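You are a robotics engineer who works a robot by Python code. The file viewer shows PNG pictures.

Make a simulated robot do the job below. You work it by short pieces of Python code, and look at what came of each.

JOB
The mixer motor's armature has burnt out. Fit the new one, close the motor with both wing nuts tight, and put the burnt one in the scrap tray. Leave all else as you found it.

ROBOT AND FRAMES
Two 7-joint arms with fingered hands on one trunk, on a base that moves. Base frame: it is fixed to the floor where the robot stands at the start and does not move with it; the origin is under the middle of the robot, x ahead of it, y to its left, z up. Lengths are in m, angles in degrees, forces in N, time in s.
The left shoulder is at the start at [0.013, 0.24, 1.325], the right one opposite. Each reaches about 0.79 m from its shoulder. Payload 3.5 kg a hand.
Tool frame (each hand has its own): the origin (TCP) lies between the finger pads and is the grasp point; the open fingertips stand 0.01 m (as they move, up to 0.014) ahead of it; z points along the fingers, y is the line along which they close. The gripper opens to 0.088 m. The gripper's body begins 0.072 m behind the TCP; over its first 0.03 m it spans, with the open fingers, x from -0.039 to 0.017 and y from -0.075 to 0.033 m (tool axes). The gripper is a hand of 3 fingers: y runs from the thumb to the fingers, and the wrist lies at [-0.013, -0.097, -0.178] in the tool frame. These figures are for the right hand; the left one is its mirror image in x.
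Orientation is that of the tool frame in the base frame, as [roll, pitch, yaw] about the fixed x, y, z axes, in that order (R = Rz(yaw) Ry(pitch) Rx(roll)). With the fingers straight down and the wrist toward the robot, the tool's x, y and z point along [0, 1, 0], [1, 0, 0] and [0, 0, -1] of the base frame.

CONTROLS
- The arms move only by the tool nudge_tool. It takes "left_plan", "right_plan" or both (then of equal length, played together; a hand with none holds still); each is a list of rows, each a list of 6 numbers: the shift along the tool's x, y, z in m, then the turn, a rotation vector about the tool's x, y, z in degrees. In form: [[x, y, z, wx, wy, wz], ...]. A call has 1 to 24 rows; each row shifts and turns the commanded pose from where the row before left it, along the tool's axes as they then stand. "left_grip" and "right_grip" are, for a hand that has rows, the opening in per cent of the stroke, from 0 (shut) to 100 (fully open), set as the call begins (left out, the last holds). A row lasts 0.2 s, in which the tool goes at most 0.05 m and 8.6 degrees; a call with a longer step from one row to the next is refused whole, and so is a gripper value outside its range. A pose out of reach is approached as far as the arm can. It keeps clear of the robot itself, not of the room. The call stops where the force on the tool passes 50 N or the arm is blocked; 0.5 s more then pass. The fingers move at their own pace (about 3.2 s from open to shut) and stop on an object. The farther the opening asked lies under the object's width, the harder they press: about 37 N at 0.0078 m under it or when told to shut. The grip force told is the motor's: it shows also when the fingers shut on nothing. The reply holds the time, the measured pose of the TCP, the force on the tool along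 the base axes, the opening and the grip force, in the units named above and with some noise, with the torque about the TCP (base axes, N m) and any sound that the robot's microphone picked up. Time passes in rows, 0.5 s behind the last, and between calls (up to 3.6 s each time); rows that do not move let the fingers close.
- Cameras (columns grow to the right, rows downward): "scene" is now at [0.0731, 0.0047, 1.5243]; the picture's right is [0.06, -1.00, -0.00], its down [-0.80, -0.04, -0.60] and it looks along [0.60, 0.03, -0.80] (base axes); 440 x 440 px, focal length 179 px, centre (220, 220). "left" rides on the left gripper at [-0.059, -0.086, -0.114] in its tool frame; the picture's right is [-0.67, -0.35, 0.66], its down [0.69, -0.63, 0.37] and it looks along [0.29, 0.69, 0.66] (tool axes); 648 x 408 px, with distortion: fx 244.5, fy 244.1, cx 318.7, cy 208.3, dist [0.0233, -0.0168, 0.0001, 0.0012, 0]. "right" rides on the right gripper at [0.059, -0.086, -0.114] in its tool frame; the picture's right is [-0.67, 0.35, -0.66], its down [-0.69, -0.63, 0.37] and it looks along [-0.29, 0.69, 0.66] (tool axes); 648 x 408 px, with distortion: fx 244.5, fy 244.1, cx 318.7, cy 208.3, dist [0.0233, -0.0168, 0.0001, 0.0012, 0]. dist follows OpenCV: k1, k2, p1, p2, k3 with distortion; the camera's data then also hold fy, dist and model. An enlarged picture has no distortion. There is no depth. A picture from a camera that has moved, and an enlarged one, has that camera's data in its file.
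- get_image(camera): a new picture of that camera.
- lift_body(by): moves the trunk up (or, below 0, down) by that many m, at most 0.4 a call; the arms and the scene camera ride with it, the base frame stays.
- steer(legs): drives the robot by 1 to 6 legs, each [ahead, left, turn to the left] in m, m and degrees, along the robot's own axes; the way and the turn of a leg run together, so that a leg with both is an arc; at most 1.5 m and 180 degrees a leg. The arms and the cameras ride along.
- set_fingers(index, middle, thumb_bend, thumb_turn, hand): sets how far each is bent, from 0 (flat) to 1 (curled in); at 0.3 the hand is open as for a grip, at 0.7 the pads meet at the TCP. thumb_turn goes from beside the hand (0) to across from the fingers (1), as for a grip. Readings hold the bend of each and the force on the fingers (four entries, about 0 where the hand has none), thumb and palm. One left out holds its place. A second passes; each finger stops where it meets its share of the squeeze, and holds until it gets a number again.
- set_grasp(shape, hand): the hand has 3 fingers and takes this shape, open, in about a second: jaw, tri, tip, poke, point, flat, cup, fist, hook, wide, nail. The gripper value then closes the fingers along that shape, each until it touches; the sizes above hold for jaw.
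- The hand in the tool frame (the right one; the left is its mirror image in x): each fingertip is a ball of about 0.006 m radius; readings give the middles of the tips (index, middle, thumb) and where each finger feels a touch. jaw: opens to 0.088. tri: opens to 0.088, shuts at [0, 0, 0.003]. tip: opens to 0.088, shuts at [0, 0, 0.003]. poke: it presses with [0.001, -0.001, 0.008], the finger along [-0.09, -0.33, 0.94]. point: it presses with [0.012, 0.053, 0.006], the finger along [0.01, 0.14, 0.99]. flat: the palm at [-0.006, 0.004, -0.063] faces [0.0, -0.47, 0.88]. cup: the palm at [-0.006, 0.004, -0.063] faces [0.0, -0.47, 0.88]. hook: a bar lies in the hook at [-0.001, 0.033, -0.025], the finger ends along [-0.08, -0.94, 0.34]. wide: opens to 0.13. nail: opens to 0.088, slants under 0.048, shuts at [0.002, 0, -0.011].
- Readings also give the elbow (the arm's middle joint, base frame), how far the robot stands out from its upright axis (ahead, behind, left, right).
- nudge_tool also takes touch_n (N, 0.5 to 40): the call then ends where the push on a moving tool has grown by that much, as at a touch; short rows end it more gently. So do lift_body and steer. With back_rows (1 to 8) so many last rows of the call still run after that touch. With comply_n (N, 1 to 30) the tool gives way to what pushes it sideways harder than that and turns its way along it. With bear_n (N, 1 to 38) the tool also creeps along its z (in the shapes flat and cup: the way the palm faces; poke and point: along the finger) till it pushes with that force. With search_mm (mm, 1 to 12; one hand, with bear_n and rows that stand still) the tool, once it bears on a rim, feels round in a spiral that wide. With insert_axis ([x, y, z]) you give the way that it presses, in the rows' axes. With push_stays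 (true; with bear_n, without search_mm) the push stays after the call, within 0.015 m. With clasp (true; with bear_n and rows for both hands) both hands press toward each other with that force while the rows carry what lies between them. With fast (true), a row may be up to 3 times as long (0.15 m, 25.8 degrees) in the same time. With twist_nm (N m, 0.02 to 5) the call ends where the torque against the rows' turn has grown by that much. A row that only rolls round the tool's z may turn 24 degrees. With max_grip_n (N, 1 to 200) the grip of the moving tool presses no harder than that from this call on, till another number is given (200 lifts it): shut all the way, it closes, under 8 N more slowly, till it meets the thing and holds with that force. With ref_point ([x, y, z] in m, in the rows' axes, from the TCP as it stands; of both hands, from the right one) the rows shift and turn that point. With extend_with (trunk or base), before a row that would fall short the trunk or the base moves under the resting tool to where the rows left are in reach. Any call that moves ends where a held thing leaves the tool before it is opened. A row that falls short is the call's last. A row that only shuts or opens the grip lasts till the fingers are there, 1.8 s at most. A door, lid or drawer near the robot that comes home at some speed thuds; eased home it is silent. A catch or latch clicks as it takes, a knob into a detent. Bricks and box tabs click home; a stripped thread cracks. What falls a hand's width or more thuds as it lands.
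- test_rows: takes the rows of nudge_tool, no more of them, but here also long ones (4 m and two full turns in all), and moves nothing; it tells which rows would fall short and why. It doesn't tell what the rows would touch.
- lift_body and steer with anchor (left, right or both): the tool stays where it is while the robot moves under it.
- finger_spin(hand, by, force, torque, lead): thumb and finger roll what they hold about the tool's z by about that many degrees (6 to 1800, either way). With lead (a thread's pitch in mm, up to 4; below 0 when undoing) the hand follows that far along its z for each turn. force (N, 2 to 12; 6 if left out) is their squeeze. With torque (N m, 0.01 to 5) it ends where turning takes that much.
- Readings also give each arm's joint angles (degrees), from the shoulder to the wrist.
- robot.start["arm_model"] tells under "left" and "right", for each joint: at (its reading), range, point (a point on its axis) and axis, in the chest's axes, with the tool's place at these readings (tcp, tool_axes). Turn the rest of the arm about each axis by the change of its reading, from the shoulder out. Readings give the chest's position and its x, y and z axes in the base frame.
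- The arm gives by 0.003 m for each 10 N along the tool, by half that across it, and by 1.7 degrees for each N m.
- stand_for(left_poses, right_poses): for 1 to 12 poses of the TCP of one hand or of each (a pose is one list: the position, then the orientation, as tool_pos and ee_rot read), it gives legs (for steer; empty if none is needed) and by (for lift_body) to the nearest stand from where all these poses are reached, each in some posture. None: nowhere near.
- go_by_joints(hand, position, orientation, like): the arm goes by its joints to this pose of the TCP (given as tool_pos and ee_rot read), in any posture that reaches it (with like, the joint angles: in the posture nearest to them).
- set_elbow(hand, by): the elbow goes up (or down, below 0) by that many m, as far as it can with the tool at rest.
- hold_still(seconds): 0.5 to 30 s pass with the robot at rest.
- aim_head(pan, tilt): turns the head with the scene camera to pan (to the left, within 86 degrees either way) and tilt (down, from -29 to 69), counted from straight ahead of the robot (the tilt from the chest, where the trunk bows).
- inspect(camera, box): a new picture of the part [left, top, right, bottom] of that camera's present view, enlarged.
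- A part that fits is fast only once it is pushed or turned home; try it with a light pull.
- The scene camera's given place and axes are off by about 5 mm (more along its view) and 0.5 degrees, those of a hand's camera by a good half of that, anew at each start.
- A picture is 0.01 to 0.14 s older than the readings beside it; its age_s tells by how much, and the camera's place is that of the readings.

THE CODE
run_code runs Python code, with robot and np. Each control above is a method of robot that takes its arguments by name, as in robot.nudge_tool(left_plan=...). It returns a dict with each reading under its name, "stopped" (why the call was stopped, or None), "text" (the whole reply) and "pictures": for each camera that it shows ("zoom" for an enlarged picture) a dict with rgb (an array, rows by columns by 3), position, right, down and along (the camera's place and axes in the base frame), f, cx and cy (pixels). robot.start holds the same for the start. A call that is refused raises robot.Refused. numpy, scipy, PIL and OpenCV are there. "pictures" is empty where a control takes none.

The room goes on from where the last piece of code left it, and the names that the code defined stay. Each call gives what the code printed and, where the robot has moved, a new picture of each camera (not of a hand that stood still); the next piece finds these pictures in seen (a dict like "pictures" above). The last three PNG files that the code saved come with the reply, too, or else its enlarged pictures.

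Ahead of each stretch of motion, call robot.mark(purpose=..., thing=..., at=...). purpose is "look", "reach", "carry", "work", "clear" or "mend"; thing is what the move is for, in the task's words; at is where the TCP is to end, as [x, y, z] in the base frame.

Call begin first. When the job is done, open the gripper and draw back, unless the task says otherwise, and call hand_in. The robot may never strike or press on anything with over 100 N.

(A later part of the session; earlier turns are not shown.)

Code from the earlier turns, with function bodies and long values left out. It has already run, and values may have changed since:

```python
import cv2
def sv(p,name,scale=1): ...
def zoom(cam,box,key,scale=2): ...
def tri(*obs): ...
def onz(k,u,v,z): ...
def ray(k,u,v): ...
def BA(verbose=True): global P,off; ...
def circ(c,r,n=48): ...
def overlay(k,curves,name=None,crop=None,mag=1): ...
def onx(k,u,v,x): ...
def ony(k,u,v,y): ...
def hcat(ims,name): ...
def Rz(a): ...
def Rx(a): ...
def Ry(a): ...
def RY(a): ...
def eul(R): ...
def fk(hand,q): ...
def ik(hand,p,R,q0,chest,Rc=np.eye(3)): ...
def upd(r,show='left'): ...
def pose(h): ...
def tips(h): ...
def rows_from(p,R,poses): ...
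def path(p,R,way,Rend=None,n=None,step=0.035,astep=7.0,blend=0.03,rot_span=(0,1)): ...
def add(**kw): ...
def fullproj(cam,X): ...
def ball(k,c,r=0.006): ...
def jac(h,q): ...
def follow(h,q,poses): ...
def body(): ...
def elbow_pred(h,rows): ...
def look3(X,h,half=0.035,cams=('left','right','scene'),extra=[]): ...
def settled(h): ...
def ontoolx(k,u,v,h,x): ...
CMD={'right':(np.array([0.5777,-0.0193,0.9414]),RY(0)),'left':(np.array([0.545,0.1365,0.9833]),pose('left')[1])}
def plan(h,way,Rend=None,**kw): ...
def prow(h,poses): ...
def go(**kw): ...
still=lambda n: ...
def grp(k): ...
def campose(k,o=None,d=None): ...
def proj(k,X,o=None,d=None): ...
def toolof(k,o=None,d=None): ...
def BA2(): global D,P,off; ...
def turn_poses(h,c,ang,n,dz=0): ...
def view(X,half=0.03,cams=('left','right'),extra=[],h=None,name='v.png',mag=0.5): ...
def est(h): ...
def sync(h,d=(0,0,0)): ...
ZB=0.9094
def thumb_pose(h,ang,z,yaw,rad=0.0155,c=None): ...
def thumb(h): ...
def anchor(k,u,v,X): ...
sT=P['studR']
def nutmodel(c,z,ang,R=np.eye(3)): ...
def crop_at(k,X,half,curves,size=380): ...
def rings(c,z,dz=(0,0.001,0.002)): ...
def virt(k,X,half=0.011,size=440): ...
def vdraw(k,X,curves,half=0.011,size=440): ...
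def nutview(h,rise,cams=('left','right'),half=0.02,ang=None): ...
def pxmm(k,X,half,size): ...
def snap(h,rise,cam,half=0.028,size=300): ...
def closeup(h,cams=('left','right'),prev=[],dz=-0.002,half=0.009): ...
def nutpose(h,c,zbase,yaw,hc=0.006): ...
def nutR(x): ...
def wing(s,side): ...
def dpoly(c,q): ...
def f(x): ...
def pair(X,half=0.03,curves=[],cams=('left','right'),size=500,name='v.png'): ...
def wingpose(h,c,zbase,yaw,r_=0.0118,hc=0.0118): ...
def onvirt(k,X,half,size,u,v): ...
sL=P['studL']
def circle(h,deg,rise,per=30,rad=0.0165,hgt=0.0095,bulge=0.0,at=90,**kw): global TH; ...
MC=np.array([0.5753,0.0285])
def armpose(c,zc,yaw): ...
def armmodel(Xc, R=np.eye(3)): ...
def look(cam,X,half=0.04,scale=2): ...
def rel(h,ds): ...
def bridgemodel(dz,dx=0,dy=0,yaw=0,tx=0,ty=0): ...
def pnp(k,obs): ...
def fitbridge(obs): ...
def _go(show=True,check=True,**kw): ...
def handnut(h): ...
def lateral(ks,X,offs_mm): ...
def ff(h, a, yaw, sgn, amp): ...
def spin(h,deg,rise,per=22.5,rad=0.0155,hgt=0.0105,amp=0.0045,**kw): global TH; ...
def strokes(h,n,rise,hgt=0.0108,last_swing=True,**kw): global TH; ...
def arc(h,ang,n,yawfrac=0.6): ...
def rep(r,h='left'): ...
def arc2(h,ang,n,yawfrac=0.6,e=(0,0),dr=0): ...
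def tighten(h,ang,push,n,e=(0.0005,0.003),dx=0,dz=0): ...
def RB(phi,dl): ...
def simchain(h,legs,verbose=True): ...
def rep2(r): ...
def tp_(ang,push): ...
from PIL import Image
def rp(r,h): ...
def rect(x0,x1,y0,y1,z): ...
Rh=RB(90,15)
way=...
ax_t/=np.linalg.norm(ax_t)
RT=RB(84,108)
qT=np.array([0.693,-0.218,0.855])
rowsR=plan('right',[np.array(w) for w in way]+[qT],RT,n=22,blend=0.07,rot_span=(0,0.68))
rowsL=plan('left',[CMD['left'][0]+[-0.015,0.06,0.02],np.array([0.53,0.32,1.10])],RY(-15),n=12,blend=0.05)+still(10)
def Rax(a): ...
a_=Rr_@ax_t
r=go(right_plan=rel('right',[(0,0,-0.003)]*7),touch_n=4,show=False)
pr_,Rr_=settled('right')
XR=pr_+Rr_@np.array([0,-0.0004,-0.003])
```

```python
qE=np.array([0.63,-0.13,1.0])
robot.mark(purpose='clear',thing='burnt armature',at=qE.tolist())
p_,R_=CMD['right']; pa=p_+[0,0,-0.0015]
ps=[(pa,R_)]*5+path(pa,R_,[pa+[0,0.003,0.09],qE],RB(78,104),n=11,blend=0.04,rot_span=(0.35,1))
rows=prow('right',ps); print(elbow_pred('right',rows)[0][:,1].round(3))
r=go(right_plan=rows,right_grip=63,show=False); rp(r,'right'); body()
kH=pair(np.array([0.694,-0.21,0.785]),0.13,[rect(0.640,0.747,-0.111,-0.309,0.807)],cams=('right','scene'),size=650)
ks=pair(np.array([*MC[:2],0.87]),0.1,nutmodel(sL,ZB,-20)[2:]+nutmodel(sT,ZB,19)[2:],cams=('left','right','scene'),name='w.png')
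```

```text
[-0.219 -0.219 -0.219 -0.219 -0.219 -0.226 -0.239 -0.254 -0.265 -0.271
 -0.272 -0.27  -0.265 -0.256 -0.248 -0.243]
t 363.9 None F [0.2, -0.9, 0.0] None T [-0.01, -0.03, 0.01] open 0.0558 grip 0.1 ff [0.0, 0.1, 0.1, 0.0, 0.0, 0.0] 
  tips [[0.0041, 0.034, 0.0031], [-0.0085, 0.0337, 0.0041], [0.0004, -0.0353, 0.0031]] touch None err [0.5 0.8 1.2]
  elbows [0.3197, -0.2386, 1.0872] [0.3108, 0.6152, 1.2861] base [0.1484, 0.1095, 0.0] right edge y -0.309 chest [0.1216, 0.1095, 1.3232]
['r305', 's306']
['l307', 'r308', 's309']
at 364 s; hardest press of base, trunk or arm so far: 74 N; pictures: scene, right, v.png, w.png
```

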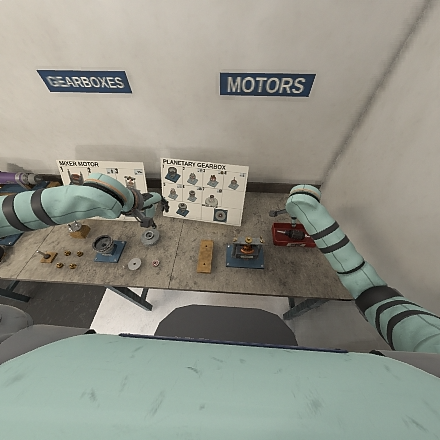

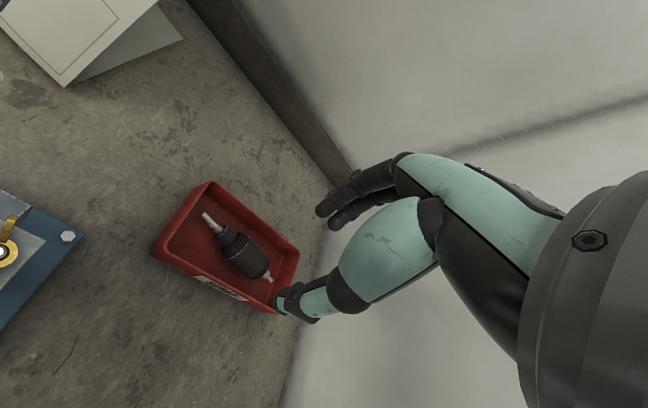

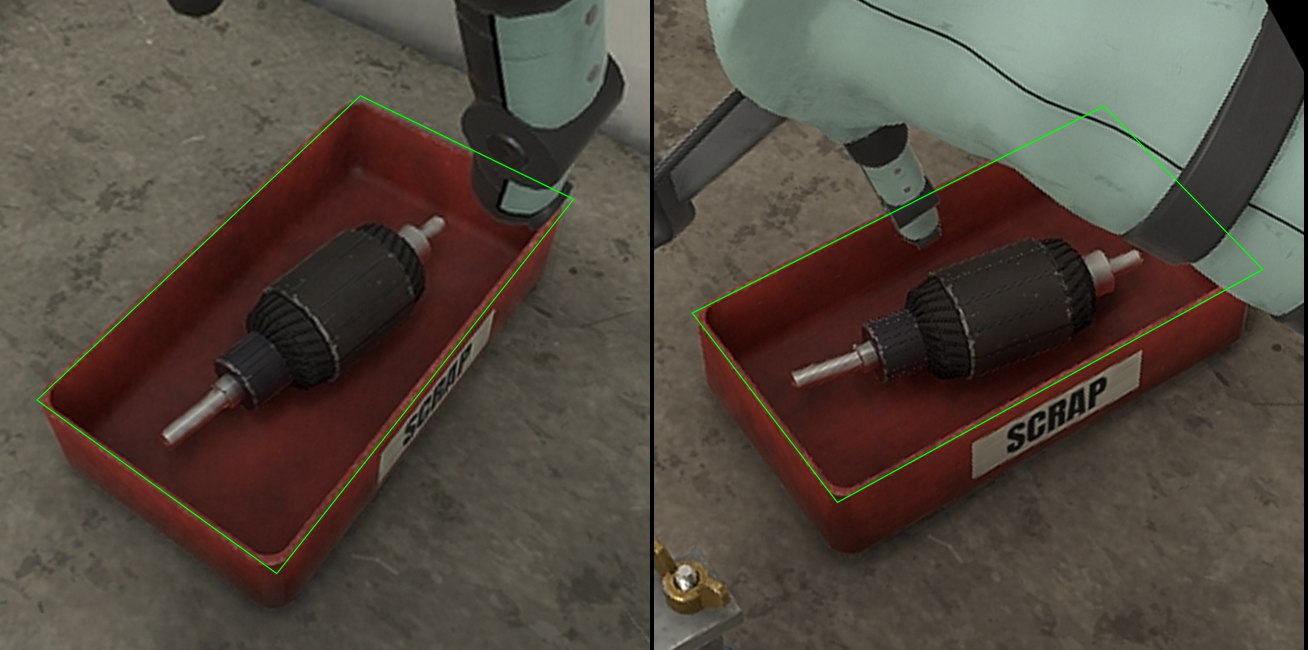

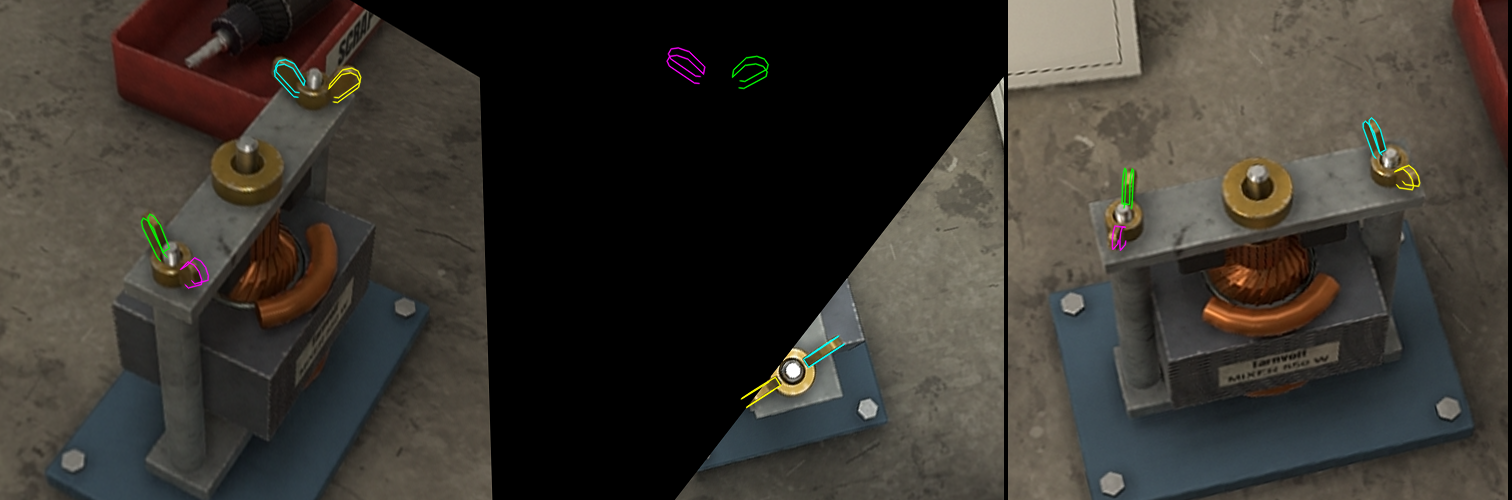

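```python
def ortho(p,z=0.77,x0=0.38,x1=0.95,y0=-0.42,y1=1.2,s=900):
    xs=np.arange(x1,x0,-1/s); ys=np.arange(y1,y0,-1/s); Y,X_=np.meshgrid(ys,xs)
    Pw=np.stack([X_,Y,np.full_like(X_,z)],-1)-np.array(p['position']); d=Pw@np.array(p['along'])
    u=p['cx']+p['f']*(Pw@np.array(p['right']))/d; v=p['cy']+p['f']*(Pw@np.array(p['down']))/d
    return cv2.remap(p['rgb'],(u-.5).astype('f4'),(v-.5).astype('f4'),cv2.INTER_CUBIC)
now=robot.get_image(camera='scene')['pictures']['scene']
Image.fromarray(np.vstack([ortho(robot.start['pictures']['scene']),ortho(now)])).save('w.png')
kH=pair(np.array([0.694,-0.21,0.785]),0.13,[rect(0.640,0.747,-0.111,-0.309,0.807)],cams=('right','scene'),size=450)
```

```text
['r310', 's311']
at 364 s; hardest press of base, trunk or arm so far: 74 N; pictures: w.png, v.png
```

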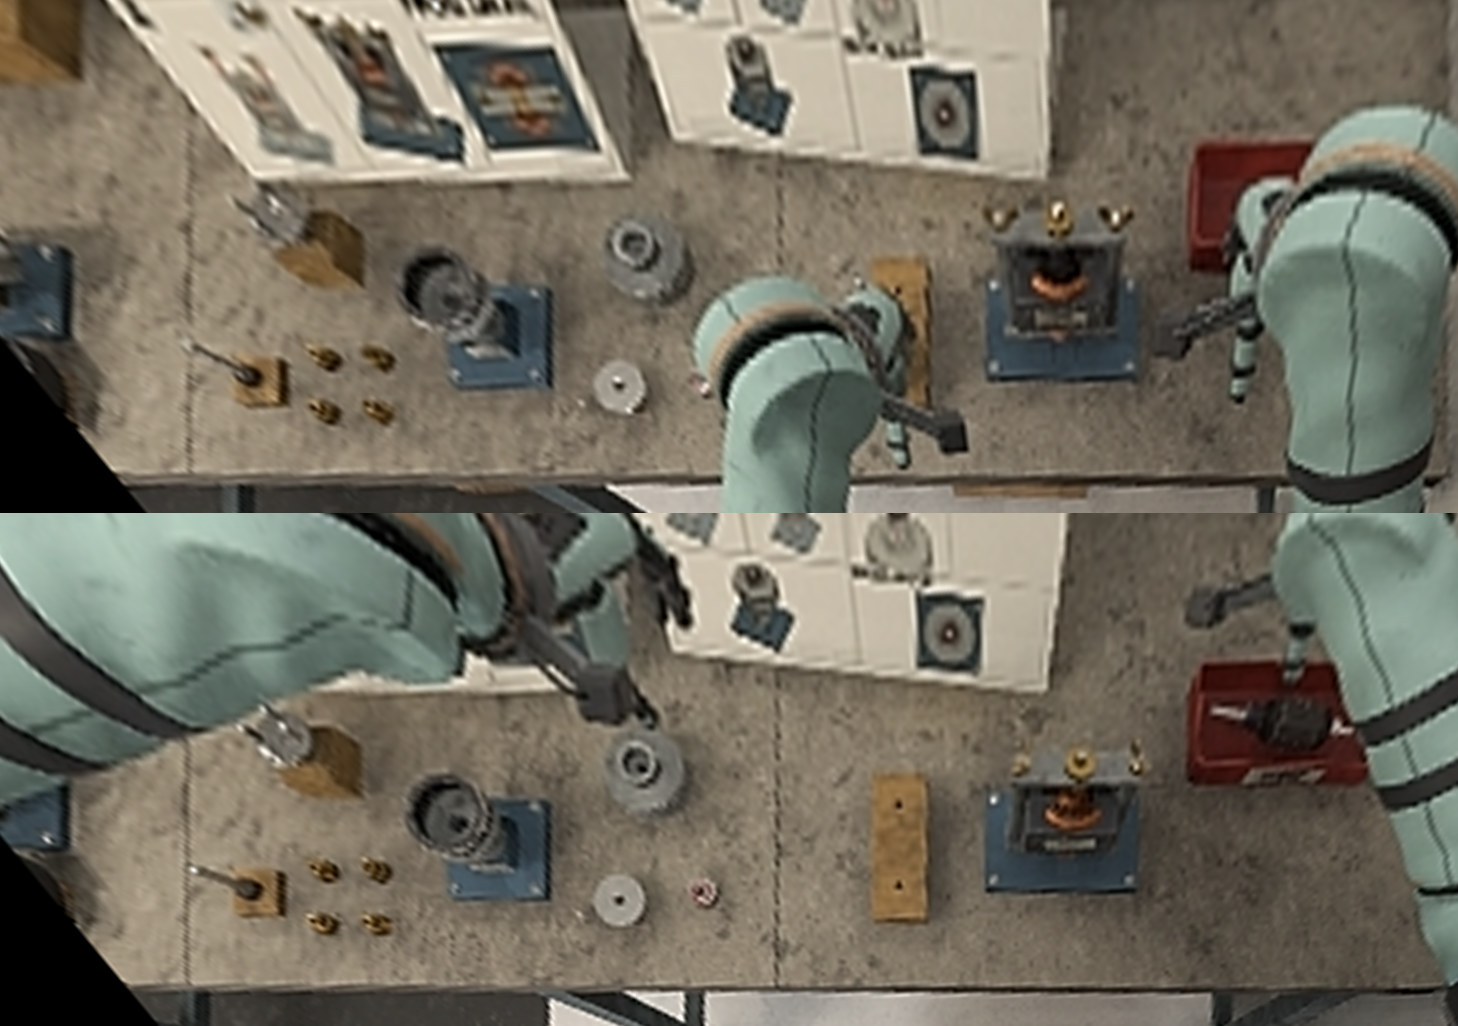

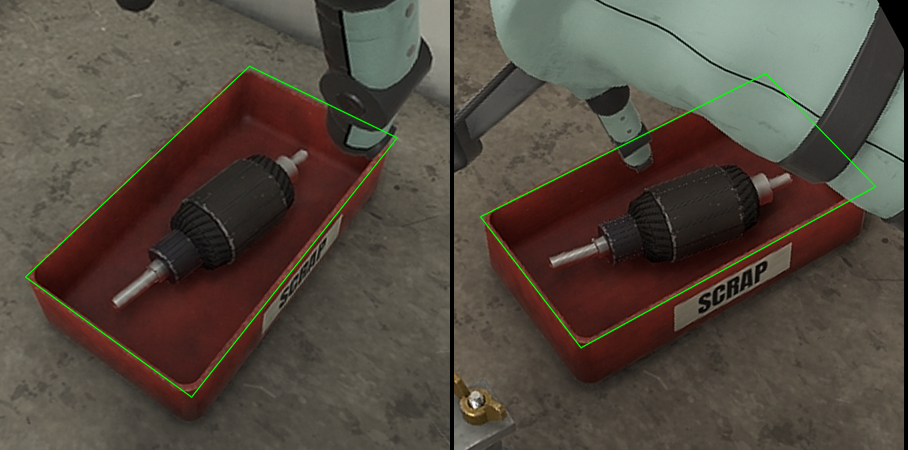

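Request:
hand_in()

```text
Handed in.
```

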